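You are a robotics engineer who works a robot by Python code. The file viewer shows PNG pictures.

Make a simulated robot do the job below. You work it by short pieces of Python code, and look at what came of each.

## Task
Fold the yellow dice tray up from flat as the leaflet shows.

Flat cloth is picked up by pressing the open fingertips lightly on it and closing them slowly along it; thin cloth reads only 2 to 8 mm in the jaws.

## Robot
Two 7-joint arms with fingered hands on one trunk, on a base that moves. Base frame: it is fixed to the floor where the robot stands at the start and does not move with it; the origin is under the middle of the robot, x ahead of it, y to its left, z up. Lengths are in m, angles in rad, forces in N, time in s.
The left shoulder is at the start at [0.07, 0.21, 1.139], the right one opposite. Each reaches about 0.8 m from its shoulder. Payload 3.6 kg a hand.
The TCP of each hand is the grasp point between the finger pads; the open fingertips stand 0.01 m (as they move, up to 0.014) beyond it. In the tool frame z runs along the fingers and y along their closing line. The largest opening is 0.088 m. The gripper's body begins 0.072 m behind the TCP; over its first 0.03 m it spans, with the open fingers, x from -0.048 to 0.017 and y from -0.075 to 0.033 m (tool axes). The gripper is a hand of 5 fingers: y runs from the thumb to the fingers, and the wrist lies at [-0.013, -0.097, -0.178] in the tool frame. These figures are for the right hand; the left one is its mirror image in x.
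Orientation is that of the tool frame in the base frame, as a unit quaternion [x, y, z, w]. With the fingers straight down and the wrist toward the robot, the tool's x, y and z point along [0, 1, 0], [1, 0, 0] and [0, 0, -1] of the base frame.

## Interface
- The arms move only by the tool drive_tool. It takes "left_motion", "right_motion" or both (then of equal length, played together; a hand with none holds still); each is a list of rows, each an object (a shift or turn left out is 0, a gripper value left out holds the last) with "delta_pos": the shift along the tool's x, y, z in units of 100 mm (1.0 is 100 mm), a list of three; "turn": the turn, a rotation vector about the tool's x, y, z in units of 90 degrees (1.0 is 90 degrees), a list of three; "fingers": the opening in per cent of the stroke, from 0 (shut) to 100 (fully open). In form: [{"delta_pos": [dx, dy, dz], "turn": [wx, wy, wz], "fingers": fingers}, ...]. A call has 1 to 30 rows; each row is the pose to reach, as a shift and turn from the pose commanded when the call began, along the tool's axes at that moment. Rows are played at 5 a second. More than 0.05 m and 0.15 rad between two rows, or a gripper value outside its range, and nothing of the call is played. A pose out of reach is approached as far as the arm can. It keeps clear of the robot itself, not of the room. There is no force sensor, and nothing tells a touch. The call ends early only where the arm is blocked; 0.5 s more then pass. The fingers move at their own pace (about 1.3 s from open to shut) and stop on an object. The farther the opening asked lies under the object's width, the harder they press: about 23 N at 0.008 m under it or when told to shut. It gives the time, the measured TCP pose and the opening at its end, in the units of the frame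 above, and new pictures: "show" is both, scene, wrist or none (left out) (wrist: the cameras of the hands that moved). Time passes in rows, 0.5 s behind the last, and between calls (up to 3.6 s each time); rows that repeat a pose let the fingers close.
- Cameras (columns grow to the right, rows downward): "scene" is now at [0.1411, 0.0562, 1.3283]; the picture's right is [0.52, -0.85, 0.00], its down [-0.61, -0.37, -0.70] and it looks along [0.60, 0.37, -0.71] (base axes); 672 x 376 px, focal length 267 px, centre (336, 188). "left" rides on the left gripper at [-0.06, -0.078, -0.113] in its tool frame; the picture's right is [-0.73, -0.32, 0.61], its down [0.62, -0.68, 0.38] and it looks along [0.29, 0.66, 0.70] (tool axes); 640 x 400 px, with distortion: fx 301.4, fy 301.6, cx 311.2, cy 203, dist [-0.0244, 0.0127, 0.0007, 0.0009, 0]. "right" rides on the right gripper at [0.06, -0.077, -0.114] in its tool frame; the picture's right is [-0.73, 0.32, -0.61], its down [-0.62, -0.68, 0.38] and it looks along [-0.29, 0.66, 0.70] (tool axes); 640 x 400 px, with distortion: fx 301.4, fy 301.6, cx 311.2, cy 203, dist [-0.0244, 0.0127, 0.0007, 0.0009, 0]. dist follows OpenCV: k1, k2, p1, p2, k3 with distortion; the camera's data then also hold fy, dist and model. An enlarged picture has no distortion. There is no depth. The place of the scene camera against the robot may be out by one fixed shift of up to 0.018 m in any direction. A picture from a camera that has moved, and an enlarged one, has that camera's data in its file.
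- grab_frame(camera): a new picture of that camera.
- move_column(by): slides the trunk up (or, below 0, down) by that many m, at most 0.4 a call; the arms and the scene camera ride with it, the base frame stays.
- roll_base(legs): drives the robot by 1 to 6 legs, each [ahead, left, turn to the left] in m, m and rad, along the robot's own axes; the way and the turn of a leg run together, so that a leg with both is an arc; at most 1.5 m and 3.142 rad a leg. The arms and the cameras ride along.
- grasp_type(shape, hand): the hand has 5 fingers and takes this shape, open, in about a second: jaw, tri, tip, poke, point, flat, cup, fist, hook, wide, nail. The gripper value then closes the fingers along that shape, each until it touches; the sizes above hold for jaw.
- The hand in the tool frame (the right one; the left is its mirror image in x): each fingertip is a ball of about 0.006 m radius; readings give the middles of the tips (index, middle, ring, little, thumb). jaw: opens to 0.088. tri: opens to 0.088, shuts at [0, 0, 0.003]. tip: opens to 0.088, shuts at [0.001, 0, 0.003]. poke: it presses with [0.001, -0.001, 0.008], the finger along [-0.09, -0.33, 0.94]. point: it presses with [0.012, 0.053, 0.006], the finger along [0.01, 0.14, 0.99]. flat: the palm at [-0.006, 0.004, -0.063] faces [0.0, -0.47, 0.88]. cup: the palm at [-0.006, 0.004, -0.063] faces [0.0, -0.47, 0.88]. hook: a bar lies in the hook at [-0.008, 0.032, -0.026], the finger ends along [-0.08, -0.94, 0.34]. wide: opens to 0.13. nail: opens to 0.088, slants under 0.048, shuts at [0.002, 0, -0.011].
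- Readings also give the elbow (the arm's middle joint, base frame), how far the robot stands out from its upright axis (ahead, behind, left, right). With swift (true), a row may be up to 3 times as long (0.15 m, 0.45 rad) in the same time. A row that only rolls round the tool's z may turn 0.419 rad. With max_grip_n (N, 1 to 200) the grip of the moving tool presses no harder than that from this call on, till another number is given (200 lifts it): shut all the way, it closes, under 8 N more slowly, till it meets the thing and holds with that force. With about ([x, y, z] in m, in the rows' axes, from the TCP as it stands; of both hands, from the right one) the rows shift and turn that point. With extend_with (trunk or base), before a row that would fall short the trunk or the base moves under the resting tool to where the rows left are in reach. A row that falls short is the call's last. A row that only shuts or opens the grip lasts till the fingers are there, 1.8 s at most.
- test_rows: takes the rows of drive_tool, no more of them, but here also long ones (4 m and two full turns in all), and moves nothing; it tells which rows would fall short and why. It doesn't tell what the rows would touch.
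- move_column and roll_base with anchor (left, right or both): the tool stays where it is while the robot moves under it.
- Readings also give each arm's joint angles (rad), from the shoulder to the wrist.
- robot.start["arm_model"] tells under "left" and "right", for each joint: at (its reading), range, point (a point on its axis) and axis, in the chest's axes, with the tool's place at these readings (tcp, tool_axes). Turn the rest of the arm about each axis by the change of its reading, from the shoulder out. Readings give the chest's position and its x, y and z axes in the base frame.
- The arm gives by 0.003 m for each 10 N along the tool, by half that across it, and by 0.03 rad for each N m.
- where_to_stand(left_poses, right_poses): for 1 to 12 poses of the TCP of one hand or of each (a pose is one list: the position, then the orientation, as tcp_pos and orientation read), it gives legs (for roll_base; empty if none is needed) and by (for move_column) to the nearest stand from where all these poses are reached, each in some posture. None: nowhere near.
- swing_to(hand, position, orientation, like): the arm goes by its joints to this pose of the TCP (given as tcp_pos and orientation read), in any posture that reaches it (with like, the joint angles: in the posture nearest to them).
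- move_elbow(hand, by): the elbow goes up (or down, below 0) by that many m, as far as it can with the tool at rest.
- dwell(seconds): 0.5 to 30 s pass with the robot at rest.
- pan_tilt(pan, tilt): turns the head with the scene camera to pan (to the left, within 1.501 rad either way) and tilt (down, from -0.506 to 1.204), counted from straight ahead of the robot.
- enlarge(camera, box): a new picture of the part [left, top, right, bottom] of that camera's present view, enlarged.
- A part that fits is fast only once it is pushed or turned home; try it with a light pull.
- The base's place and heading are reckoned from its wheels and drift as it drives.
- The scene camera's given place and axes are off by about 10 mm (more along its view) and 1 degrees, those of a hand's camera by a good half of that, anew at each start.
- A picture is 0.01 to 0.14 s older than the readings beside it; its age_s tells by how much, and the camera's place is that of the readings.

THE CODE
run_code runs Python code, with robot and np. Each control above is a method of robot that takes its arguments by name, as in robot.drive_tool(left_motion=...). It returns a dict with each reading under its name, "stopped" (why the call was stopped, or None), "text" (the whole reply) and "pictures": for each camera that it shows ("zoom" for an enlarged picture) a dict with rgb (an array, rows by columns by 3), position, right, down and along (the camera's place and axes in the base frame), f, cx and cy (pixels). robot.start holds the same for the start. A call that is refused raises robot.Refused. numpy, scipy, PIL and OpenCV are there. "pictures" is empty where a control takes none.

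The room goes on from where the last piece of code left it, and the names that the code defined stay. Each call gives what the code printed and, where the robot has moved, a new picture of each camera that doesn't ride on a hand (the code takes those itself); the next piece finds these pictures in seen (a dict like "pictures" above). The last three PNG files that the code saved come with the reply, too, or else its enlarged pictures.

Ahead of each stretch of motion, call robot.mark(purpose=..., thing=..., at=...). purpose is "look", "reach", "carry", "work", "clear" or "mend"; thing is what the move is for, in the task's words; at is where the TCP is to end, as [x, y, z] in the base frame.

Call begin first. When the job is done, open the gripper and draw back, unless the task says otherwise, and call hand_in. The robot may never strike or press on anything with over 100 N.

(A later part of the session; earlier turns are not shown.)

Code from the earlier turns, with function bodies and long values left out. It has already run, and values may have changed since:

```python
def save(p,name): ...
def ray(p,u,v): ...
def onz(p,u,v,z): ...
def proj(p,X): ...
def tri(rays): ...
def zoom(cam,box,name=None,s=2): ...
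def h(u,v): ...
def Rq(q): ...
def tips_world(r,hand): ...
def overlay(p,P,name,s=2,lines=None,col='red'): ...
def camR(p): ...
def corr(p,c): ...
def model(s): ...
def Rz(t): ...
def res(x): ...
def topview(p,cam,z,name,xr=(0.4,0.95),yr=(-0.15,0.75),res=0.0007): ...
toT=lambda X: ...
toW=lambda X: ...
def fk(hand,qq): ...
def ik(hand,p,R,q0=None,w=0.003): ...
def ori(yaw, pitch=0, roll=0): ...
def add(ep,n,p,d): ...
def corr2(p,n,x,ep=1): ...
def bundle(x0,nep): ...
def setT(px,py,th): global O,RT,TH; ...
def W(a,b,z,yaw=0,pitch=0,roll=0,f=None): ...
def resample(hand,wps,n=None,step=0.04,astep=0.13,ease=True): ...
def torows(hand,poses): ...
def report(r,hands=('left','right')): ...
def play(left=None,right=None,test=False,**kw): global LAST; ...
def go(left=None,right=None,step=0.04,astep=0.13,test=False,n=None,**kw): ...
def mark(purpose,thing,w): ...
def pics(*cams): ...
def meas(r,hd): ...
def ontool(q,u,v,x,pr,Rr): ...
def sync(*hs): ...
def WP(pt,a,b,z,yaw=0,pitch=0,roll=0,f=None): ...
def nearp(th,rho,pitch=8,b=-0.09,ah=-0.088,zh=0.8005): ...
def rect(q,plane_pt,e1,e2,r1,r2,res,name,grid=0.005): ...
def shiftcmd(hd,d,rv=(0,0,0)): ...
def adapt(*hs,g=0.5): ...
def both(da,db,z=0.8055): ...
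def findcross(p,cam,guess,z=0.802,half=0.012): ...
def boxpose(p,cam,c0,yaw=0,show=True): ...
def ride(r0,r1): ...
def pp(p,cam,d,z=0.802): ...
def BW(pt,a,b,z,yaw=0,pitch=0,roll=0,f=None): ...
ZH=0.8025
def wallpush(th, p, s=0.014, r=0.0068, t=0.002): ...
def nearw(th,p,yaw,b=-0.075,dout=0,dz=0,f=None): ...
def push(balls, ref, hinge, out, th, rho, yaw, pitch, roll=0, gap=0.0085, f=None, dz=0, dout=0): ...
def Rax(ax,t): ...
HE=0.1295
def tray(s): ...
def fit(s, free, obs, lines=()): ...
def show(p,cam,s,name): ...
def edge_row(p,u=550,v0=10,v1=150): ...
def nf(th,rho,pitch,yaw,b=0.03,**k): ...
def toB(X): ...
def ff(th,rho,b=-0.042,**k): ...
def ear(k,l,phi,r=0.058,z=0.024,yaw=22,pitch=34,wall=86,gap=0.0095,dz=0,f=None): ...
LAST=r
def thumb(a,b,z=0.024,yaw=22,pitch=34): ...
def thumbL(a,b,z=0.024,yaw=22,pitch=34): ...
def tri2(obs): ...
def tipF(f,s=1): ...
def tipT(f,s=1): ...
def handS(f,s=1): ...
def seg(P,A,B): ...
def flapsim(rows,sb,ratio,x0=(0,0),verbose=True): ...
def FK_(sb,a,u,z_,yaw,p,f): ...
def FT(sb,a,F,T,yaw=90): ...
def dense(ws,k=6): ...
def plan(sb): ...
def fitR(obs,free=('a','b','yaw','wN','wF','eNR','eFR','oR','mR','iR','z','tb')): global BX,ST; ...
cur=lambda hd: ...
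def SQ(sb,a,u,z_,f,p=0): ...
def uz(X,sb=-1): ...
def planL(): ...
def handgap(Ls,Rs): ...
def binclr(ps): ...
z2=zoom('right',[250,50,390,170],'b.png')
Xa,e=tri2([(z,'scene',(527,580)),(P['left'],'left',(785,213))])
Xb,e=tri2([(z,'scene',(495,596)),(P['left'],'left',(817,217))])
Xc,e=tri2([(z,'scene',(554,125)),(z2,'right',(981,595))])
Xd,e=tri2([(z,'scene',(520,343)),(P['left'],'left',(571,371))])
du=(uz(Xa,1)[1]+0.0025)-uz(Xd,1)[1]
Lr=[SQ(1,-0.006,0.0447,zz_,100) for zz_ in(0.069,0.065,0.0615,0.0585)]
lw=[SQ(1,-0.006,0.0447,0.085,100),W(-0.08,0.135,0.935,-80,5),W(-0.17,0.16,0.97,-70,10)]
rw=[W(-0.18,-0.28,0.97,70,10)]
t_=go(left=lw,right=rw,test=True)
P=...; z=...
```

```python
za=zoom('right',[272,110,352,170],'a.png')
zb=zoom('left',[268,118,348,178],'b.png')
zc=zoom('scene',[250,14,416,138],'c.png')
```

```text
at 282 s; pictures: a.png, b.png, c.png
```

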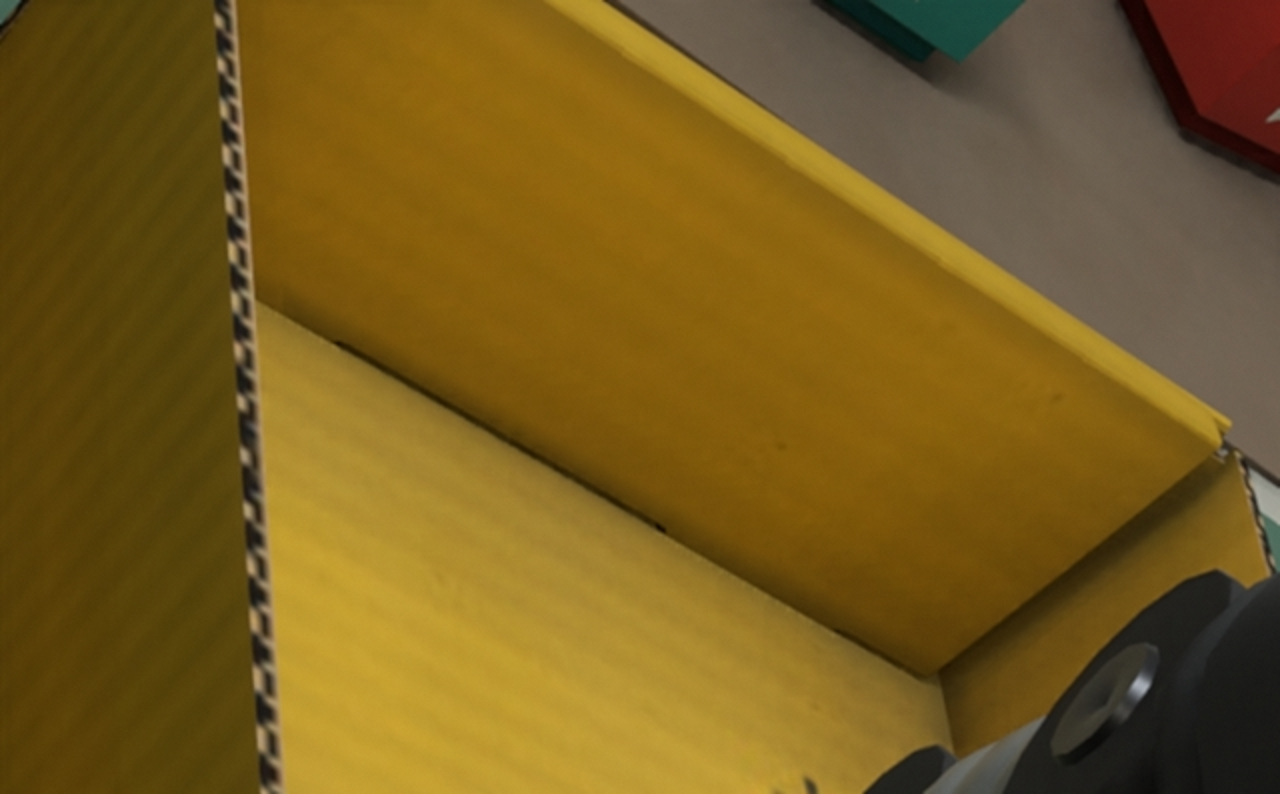

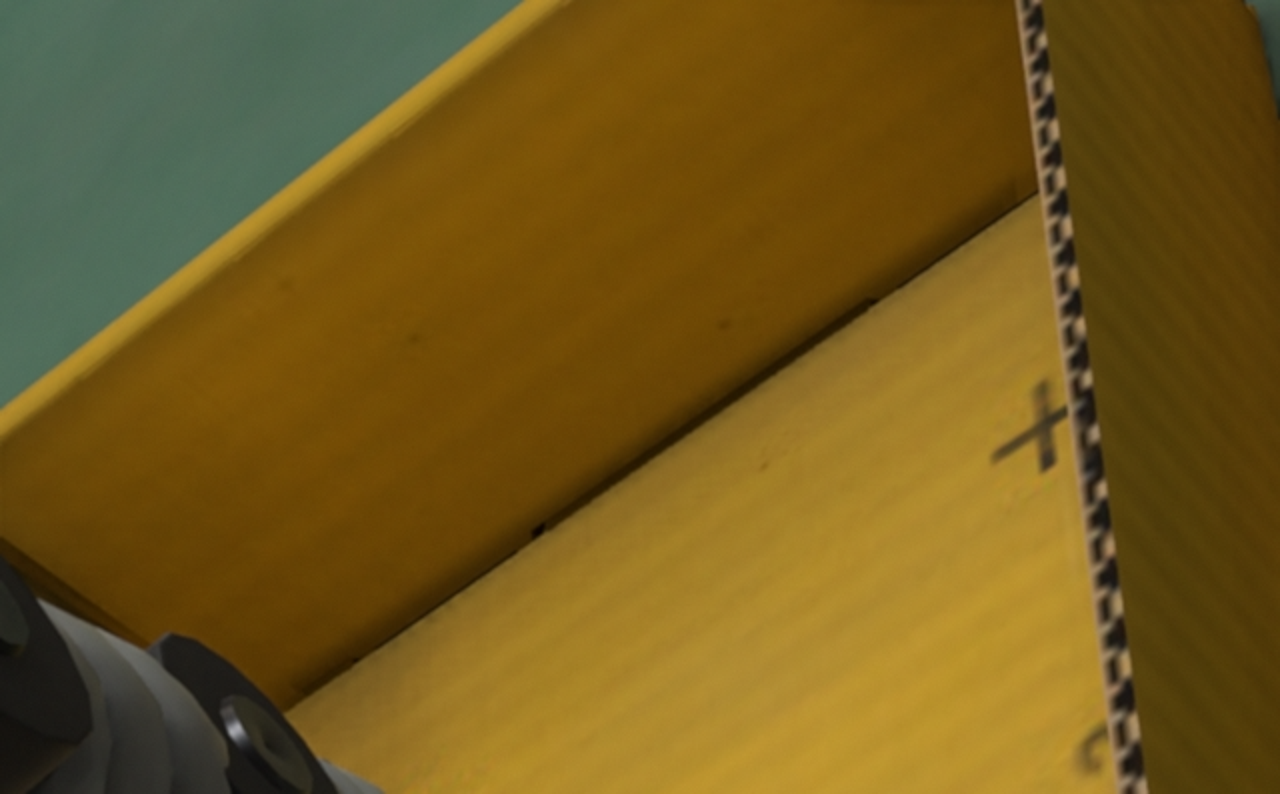

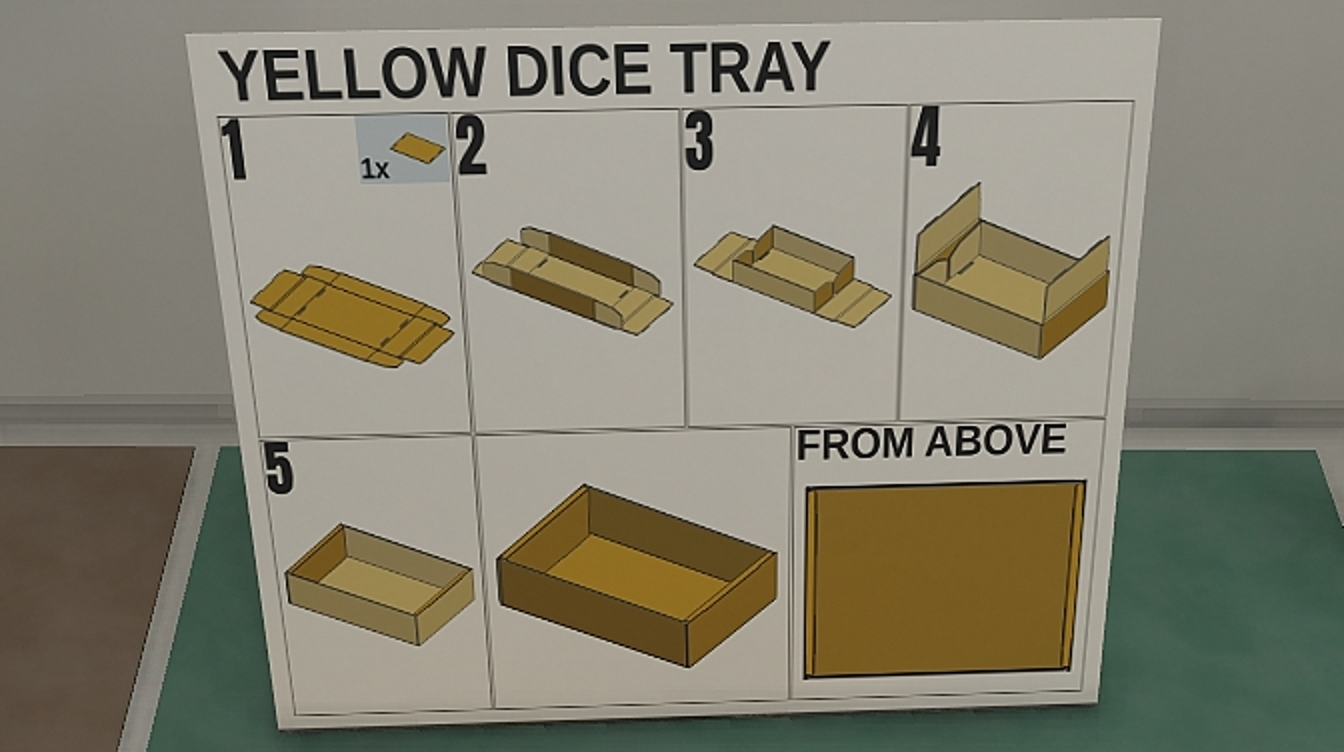

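```python
fitR([(z,'scene',{'cNL':(420,570),'cNR':(913,540),'cFL':(422,306),'cFR':(879,280),'wNR':(1112,547),'wNL':(222,602),'wFL':(252,114),'wFR':(1022,75)}),(P['right'],'right',{'bNR':(522,517),'wNL':(564,190)}),(P['left'],'left',{'bNL':(761,517),'wNR':(667,189)})],free=('a','b','yaw','wN','wF','z'))
rw=[SQ(-1,-0.02,0.045,0.105,100,2),SQ(-1,-0.006,0.0445,0.074,100)]
mark('reach','top of the right end wall of the yellow dice tray',rw[-1])
t_=go(right=rw,test=True)
if 'every row' in t_['text']:
    r=go(right=rw)
    z=zoom('scene',[330,135,410,225],'a.png')
    P=pics('right')
    X=toB(tips_world(LAST,'right'));print(np.c_[X[:,0],-X[:,1]-HE,X[:,2]-ZH].round(4))
```

```text
{'a': -0.0236, 'b': -0.0478, 'yaw': 4.0, 'wN': 86.7, 'wF': 87.4, 'z': 0.7986} rms mm 0.77 max 2.3
every row is in reach
right fingertips at the last pose, as now bent (base frame): [[0.665, 0.11, 0.876], [0.678, 0.115, 0.874], [0.691, 0.12, 0.878], [0.704, 0.121, 0.894], [0.699, 0.016, 0.877]]
t 284.4 stopped: None
left T [-0.1689  0.1609  0.9706] err mm [1.1 0.9 0.6] rot [ 0.003 -0.004 -0.003] w 0.088 q [0.796, 1.395, -1.061, 2.077, -1.218, 0.763, 2.286] elbow [-0.45  0.44  1.19]
right T [-0.019  -0.2201  0.8786] err mm [-1.6  1.7  2.1] rot [ 0.004 -0.004  0.002] w 0.0818 q [1.073, 0.585, -1.229, 1.11, -1.33, 1.213, 1.819] elbow [-0.27 -0.43  1.11]
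NOTE ["right joints allow a turn about the tool's z of: [0.698, -0.349]"]
[[-0.0126 -0.0069  0.0749]
 [ 0.0016 -0.0071  0.0723]
 [ 0.0156 -0.0086  0.0765]
 [ 0.0287 -0.005   0.0925]
 [-0.0075  0.0929  0.075 ]]
at 285 s; pictures: scene, a.png, right.png
```

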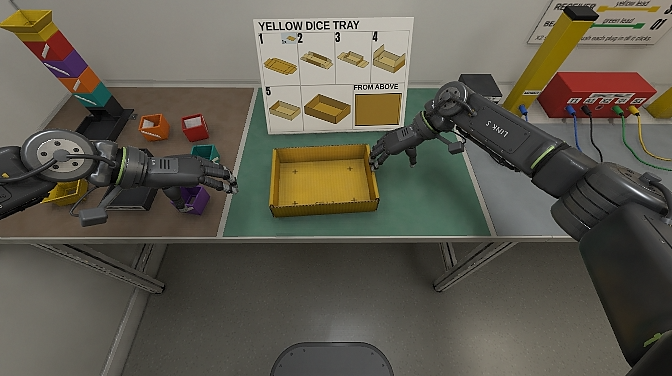

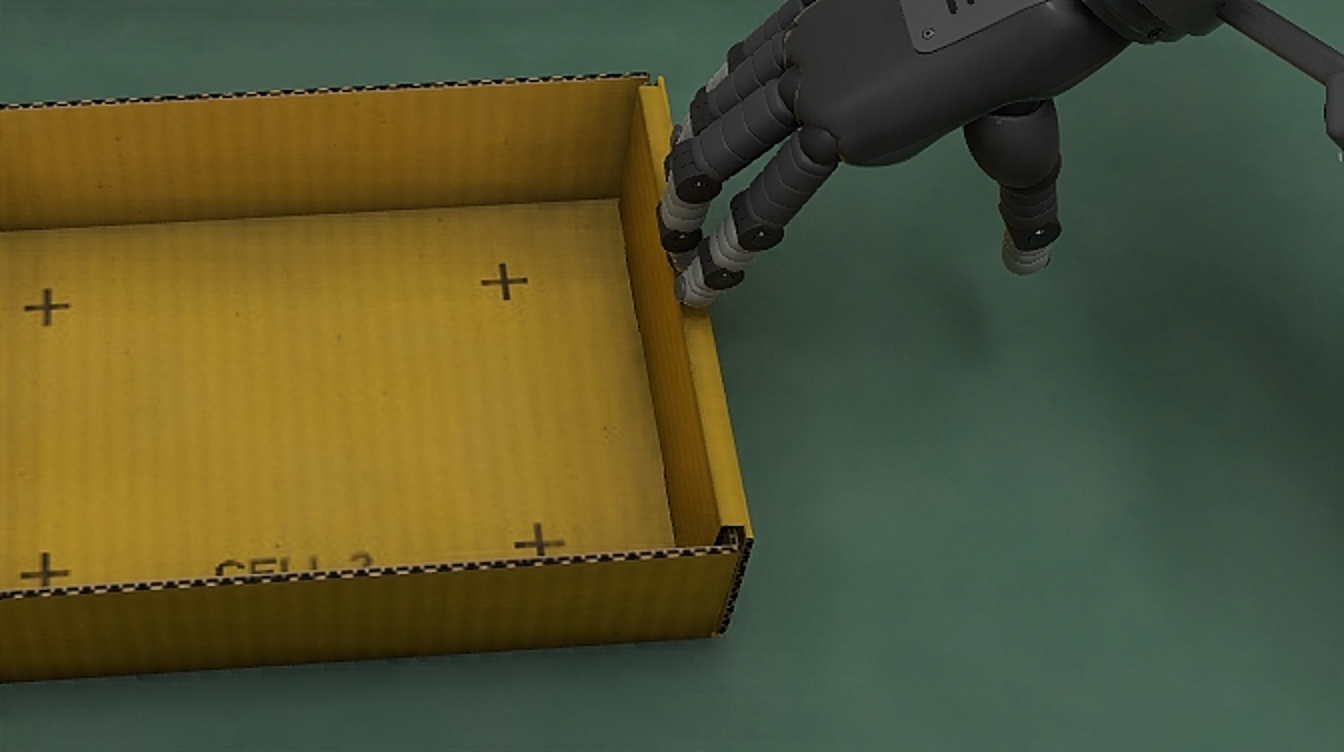

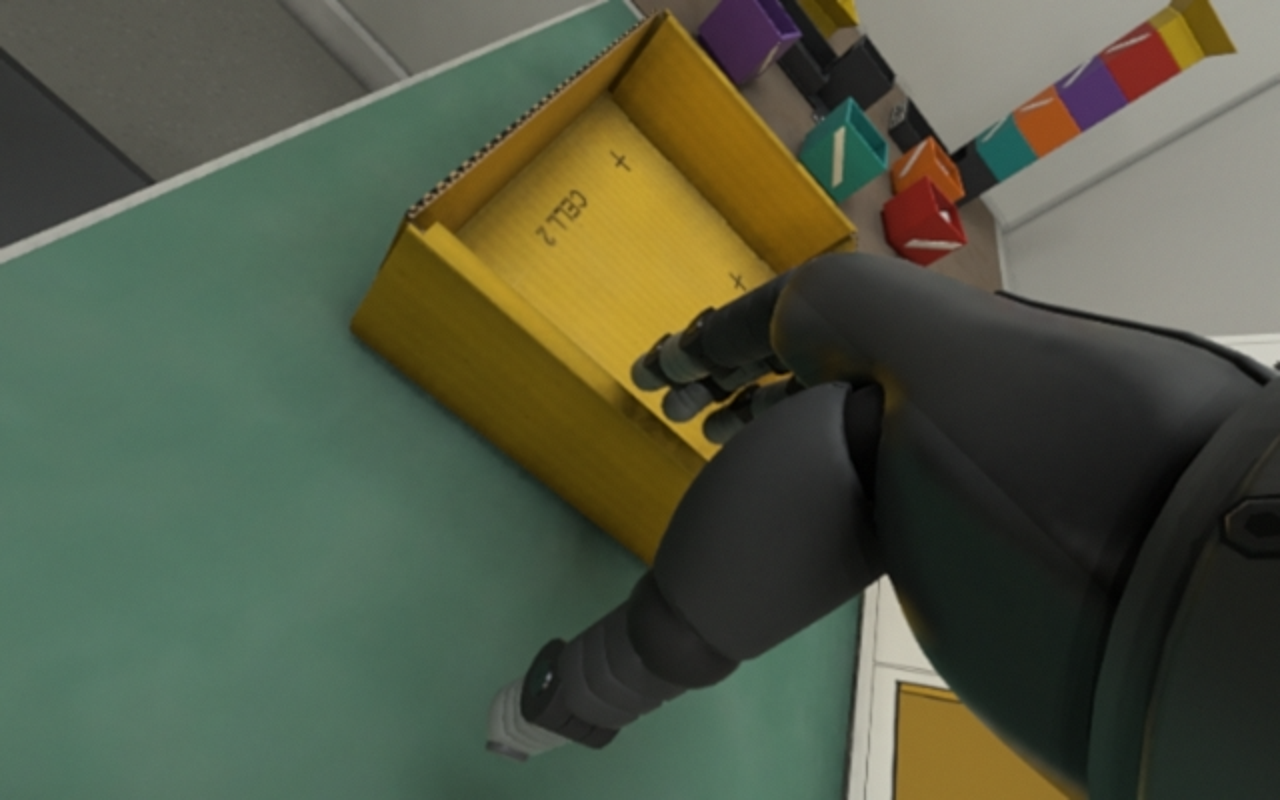

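```python
Xa,e=tri2([(z,'scene',(721,527)),(P['right'],'right',(438,222))]);print('inner top',uz(Xa),e)
Xb,e=tri2([(z,'scene',(753,538)),(P['right'],'right',(408,227))]);print('outer top',uz(Xb),e)
Xd,e=tri2([(z,'scene',(695,288)),(P['right'],'right',(650,372))]);print('index tip',uz(Xd),e)
du=float(np.clip(uz(Xa)[1]+0.0025-uz(Xd)[1],-0.003,0.003));print(du)
Rr=[SQ(-1,-0.006,0.0445+du,zz_,100) for zz_ in(0.0695,0.065,0.061,0.057)]
mark('work','top of the right end wall of the yellow dice tray',Rr[-1])
r=play(right=Rr)
zb=zoom('left',[268,118,348,178],'b.png')
z=zoom('scene',[330,135,410,225],'a.png')
```

```text
inner top [-0.0855 -0.0083  0.0559] [np.float64(0.2), np.float64(0.2)]
outer top [-0.0896  0.0004  0.0554] [np.float64(0.3), np.float64(0.3)]
index tip [-0.0118 -0.0062  0.0702] [np.float64(0.7), np.float64(0.7)]
0.0004000000000000002
t 286.5 stopped: None
left T [-0.1699  0.1601  0.9698] err mm [ 0.1  0.1 -0.2] rot [ 0.003 -0.004 -0.003] w 0.088 q [0.798, 1.389, -1.061, 2.072, -1.22, 0.766, 2.288] elbow [-0.45  0.44  1.18]
right T [-0.0191 -0.2211  0.8674] err mm [-1.7  1.   7.9] rot [ 0.028 -0.006 -0.002] w 0.0809 q [1.051, 0.567, -1.218, 1.058, -1.309, 1.203, 1.765] elbow [-0.27 -0.42  1.1 ]
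NOTE ["right joints allow a turn about the tool's z of: [0.698, -0.349]"]
at 287 s; pictures: scene, b.png, a.png
```

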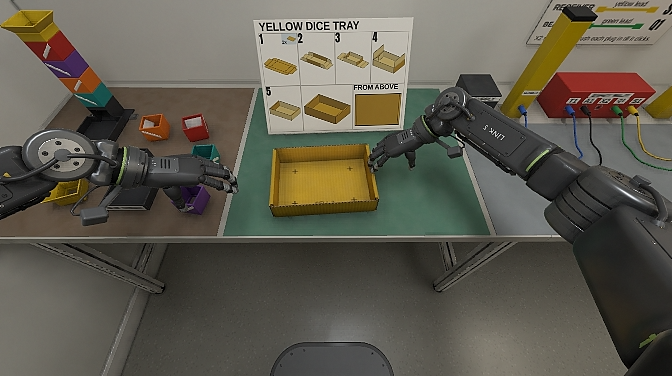

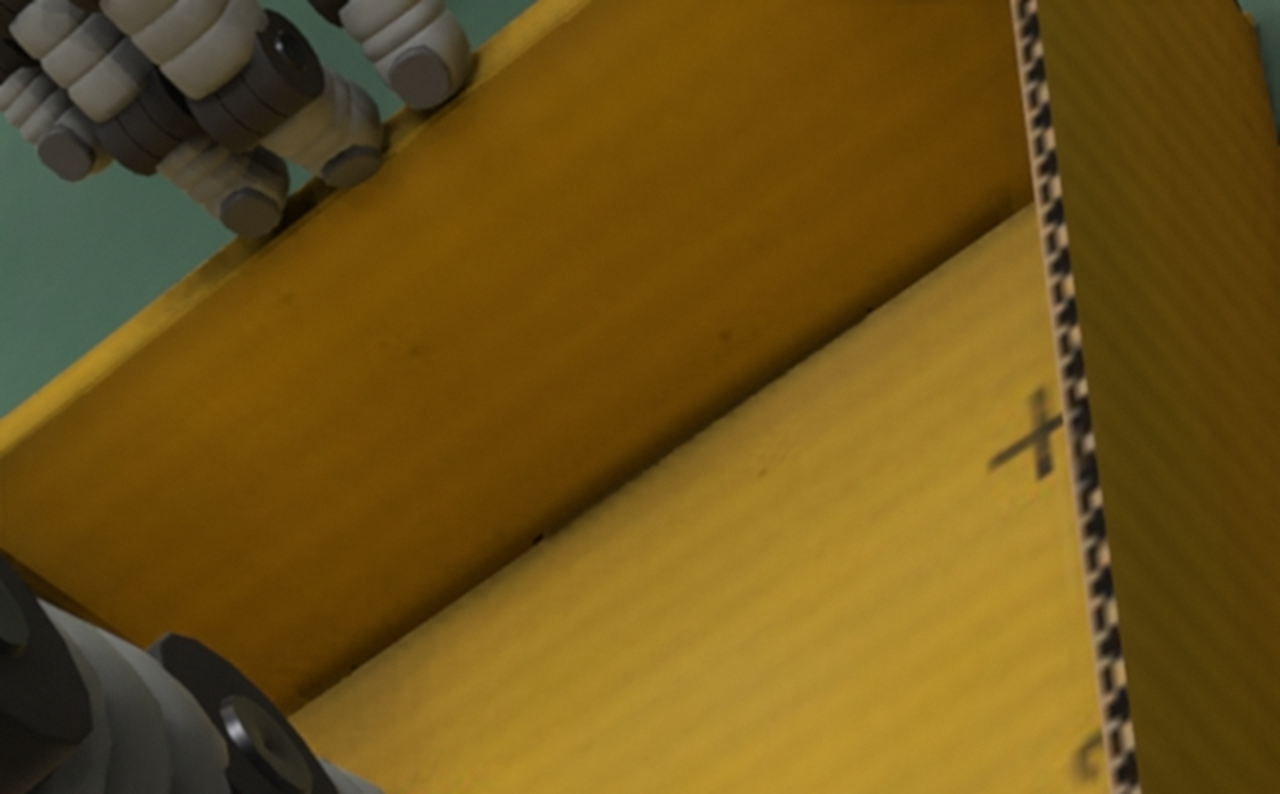

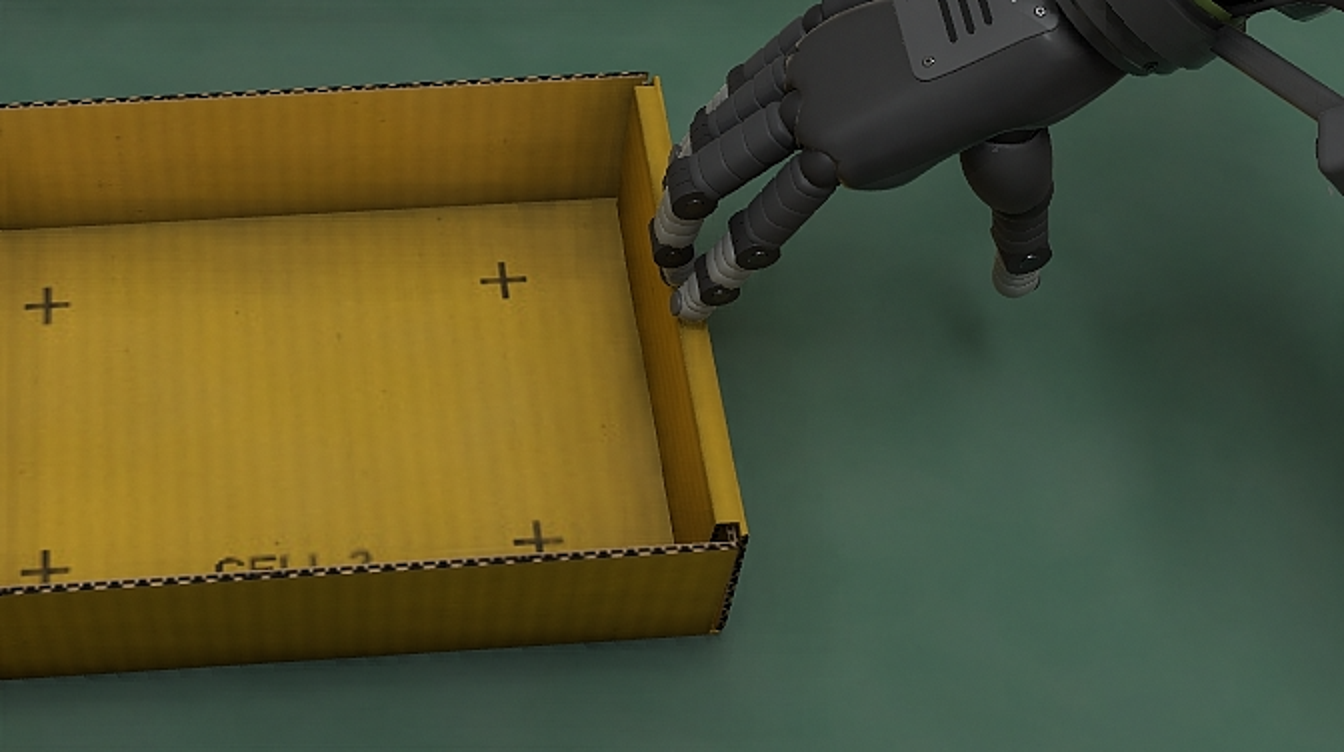

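```python
rw=[SQ(-1,-0.006,0.0449,0.085,100),W(-0.06,-0.235,0.93,88,3),W(-0.18,-0.28,0.97,70,10)]
mark('clear','yellow dice tray',rw[-1])
r=go(right=rw)
za=zoom('right',[272,110,352,170],'a.png')
zb=zoom('left',[268,118,348,178],'b.png')
z=zoom('scene',[250,135,400,225],'c.png')
```

```text
t 289.0 stopped: None
left T [-0.1693  0.1607  0.9687] err mm [ 0.7  0.7 -1.3] rot [ 0.003 -0.002 -0.003] w 0.088 q [0.798, 1.389, -1.059, 2.073, -1.22, 0.766, 2.288] elbow [-0.45  0.44  1.18]
right T [-0.1814 -0.2793  0.9714] err mm [-1.4  0.7  1.4] rot [ 0.004 -0.002 -0.002] w 0.0821 q [0.843, 1.391, -1.122, 2.15, -1.295, 0.716, 2.393] elbow [-0.44 -0.58  1.19]
NOTE ["right joints allow a turn about the tool's z of: [0.175, -4.538]"]
at 290 s; pictures: scene, a.png, b.png, c.png
```

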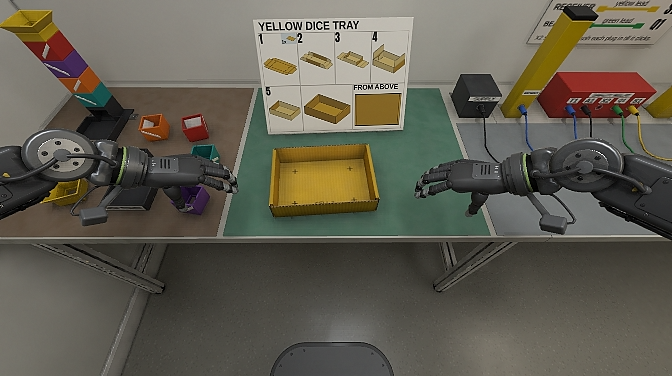

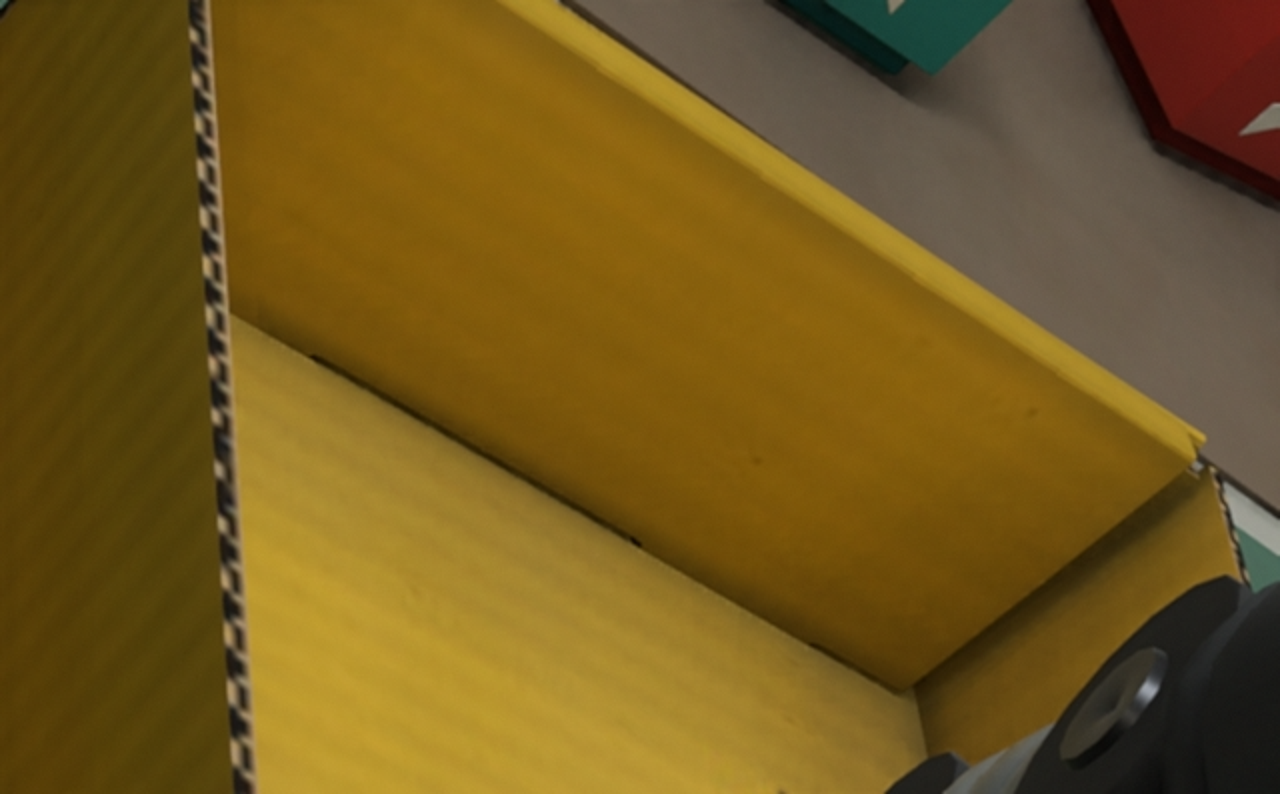

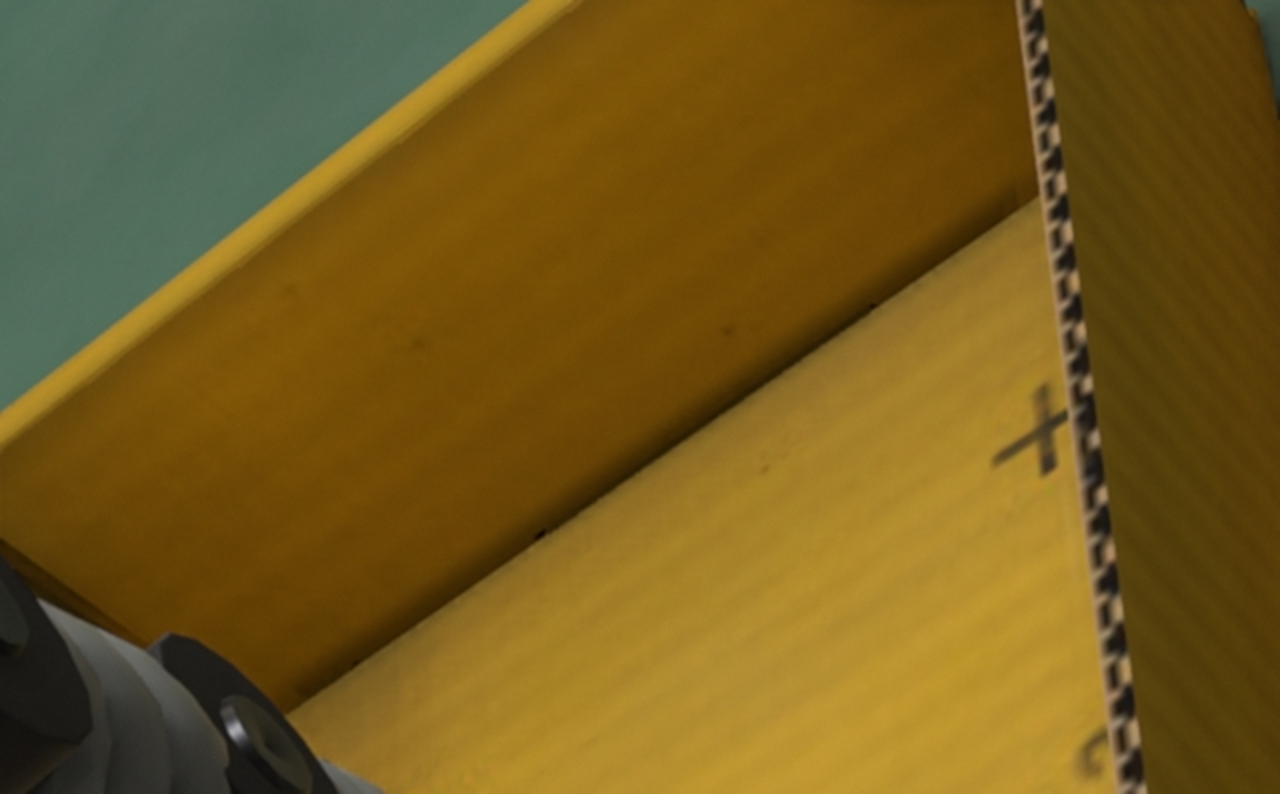

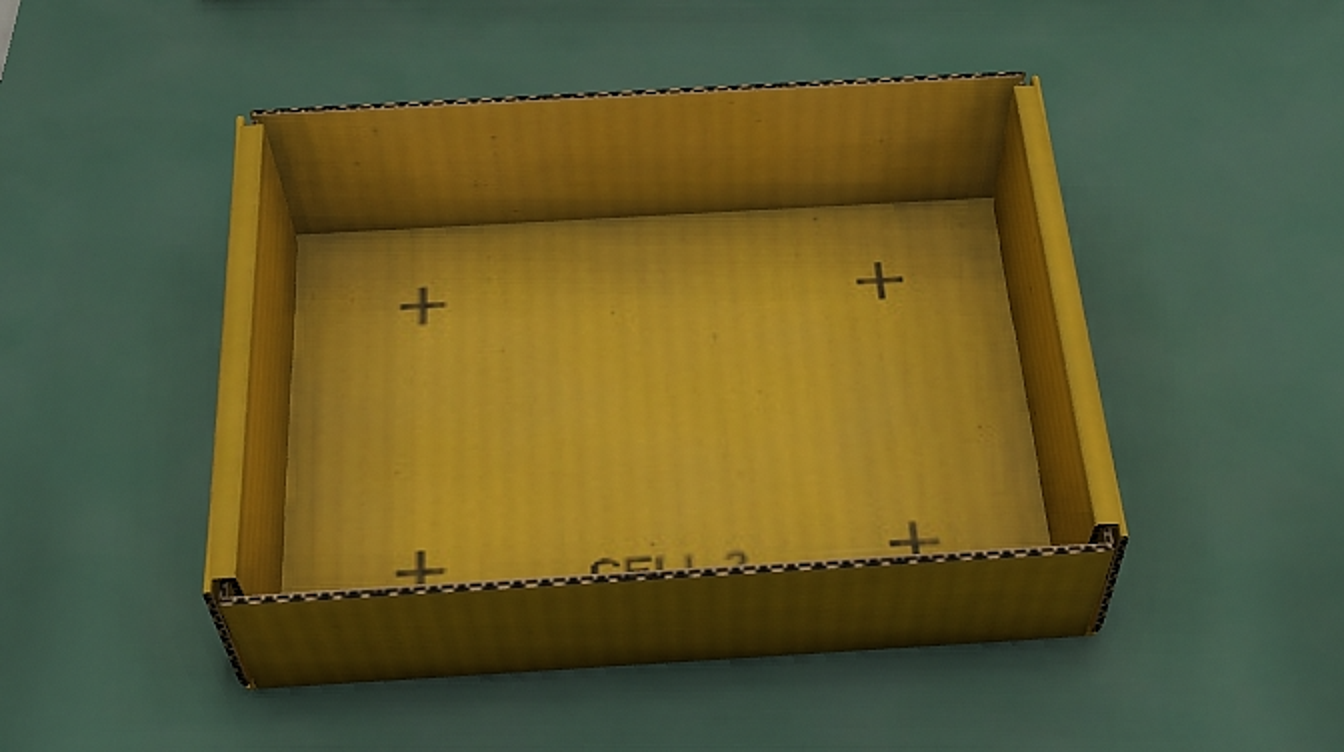

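Request:
hand_in()

```text
Handed in.
```

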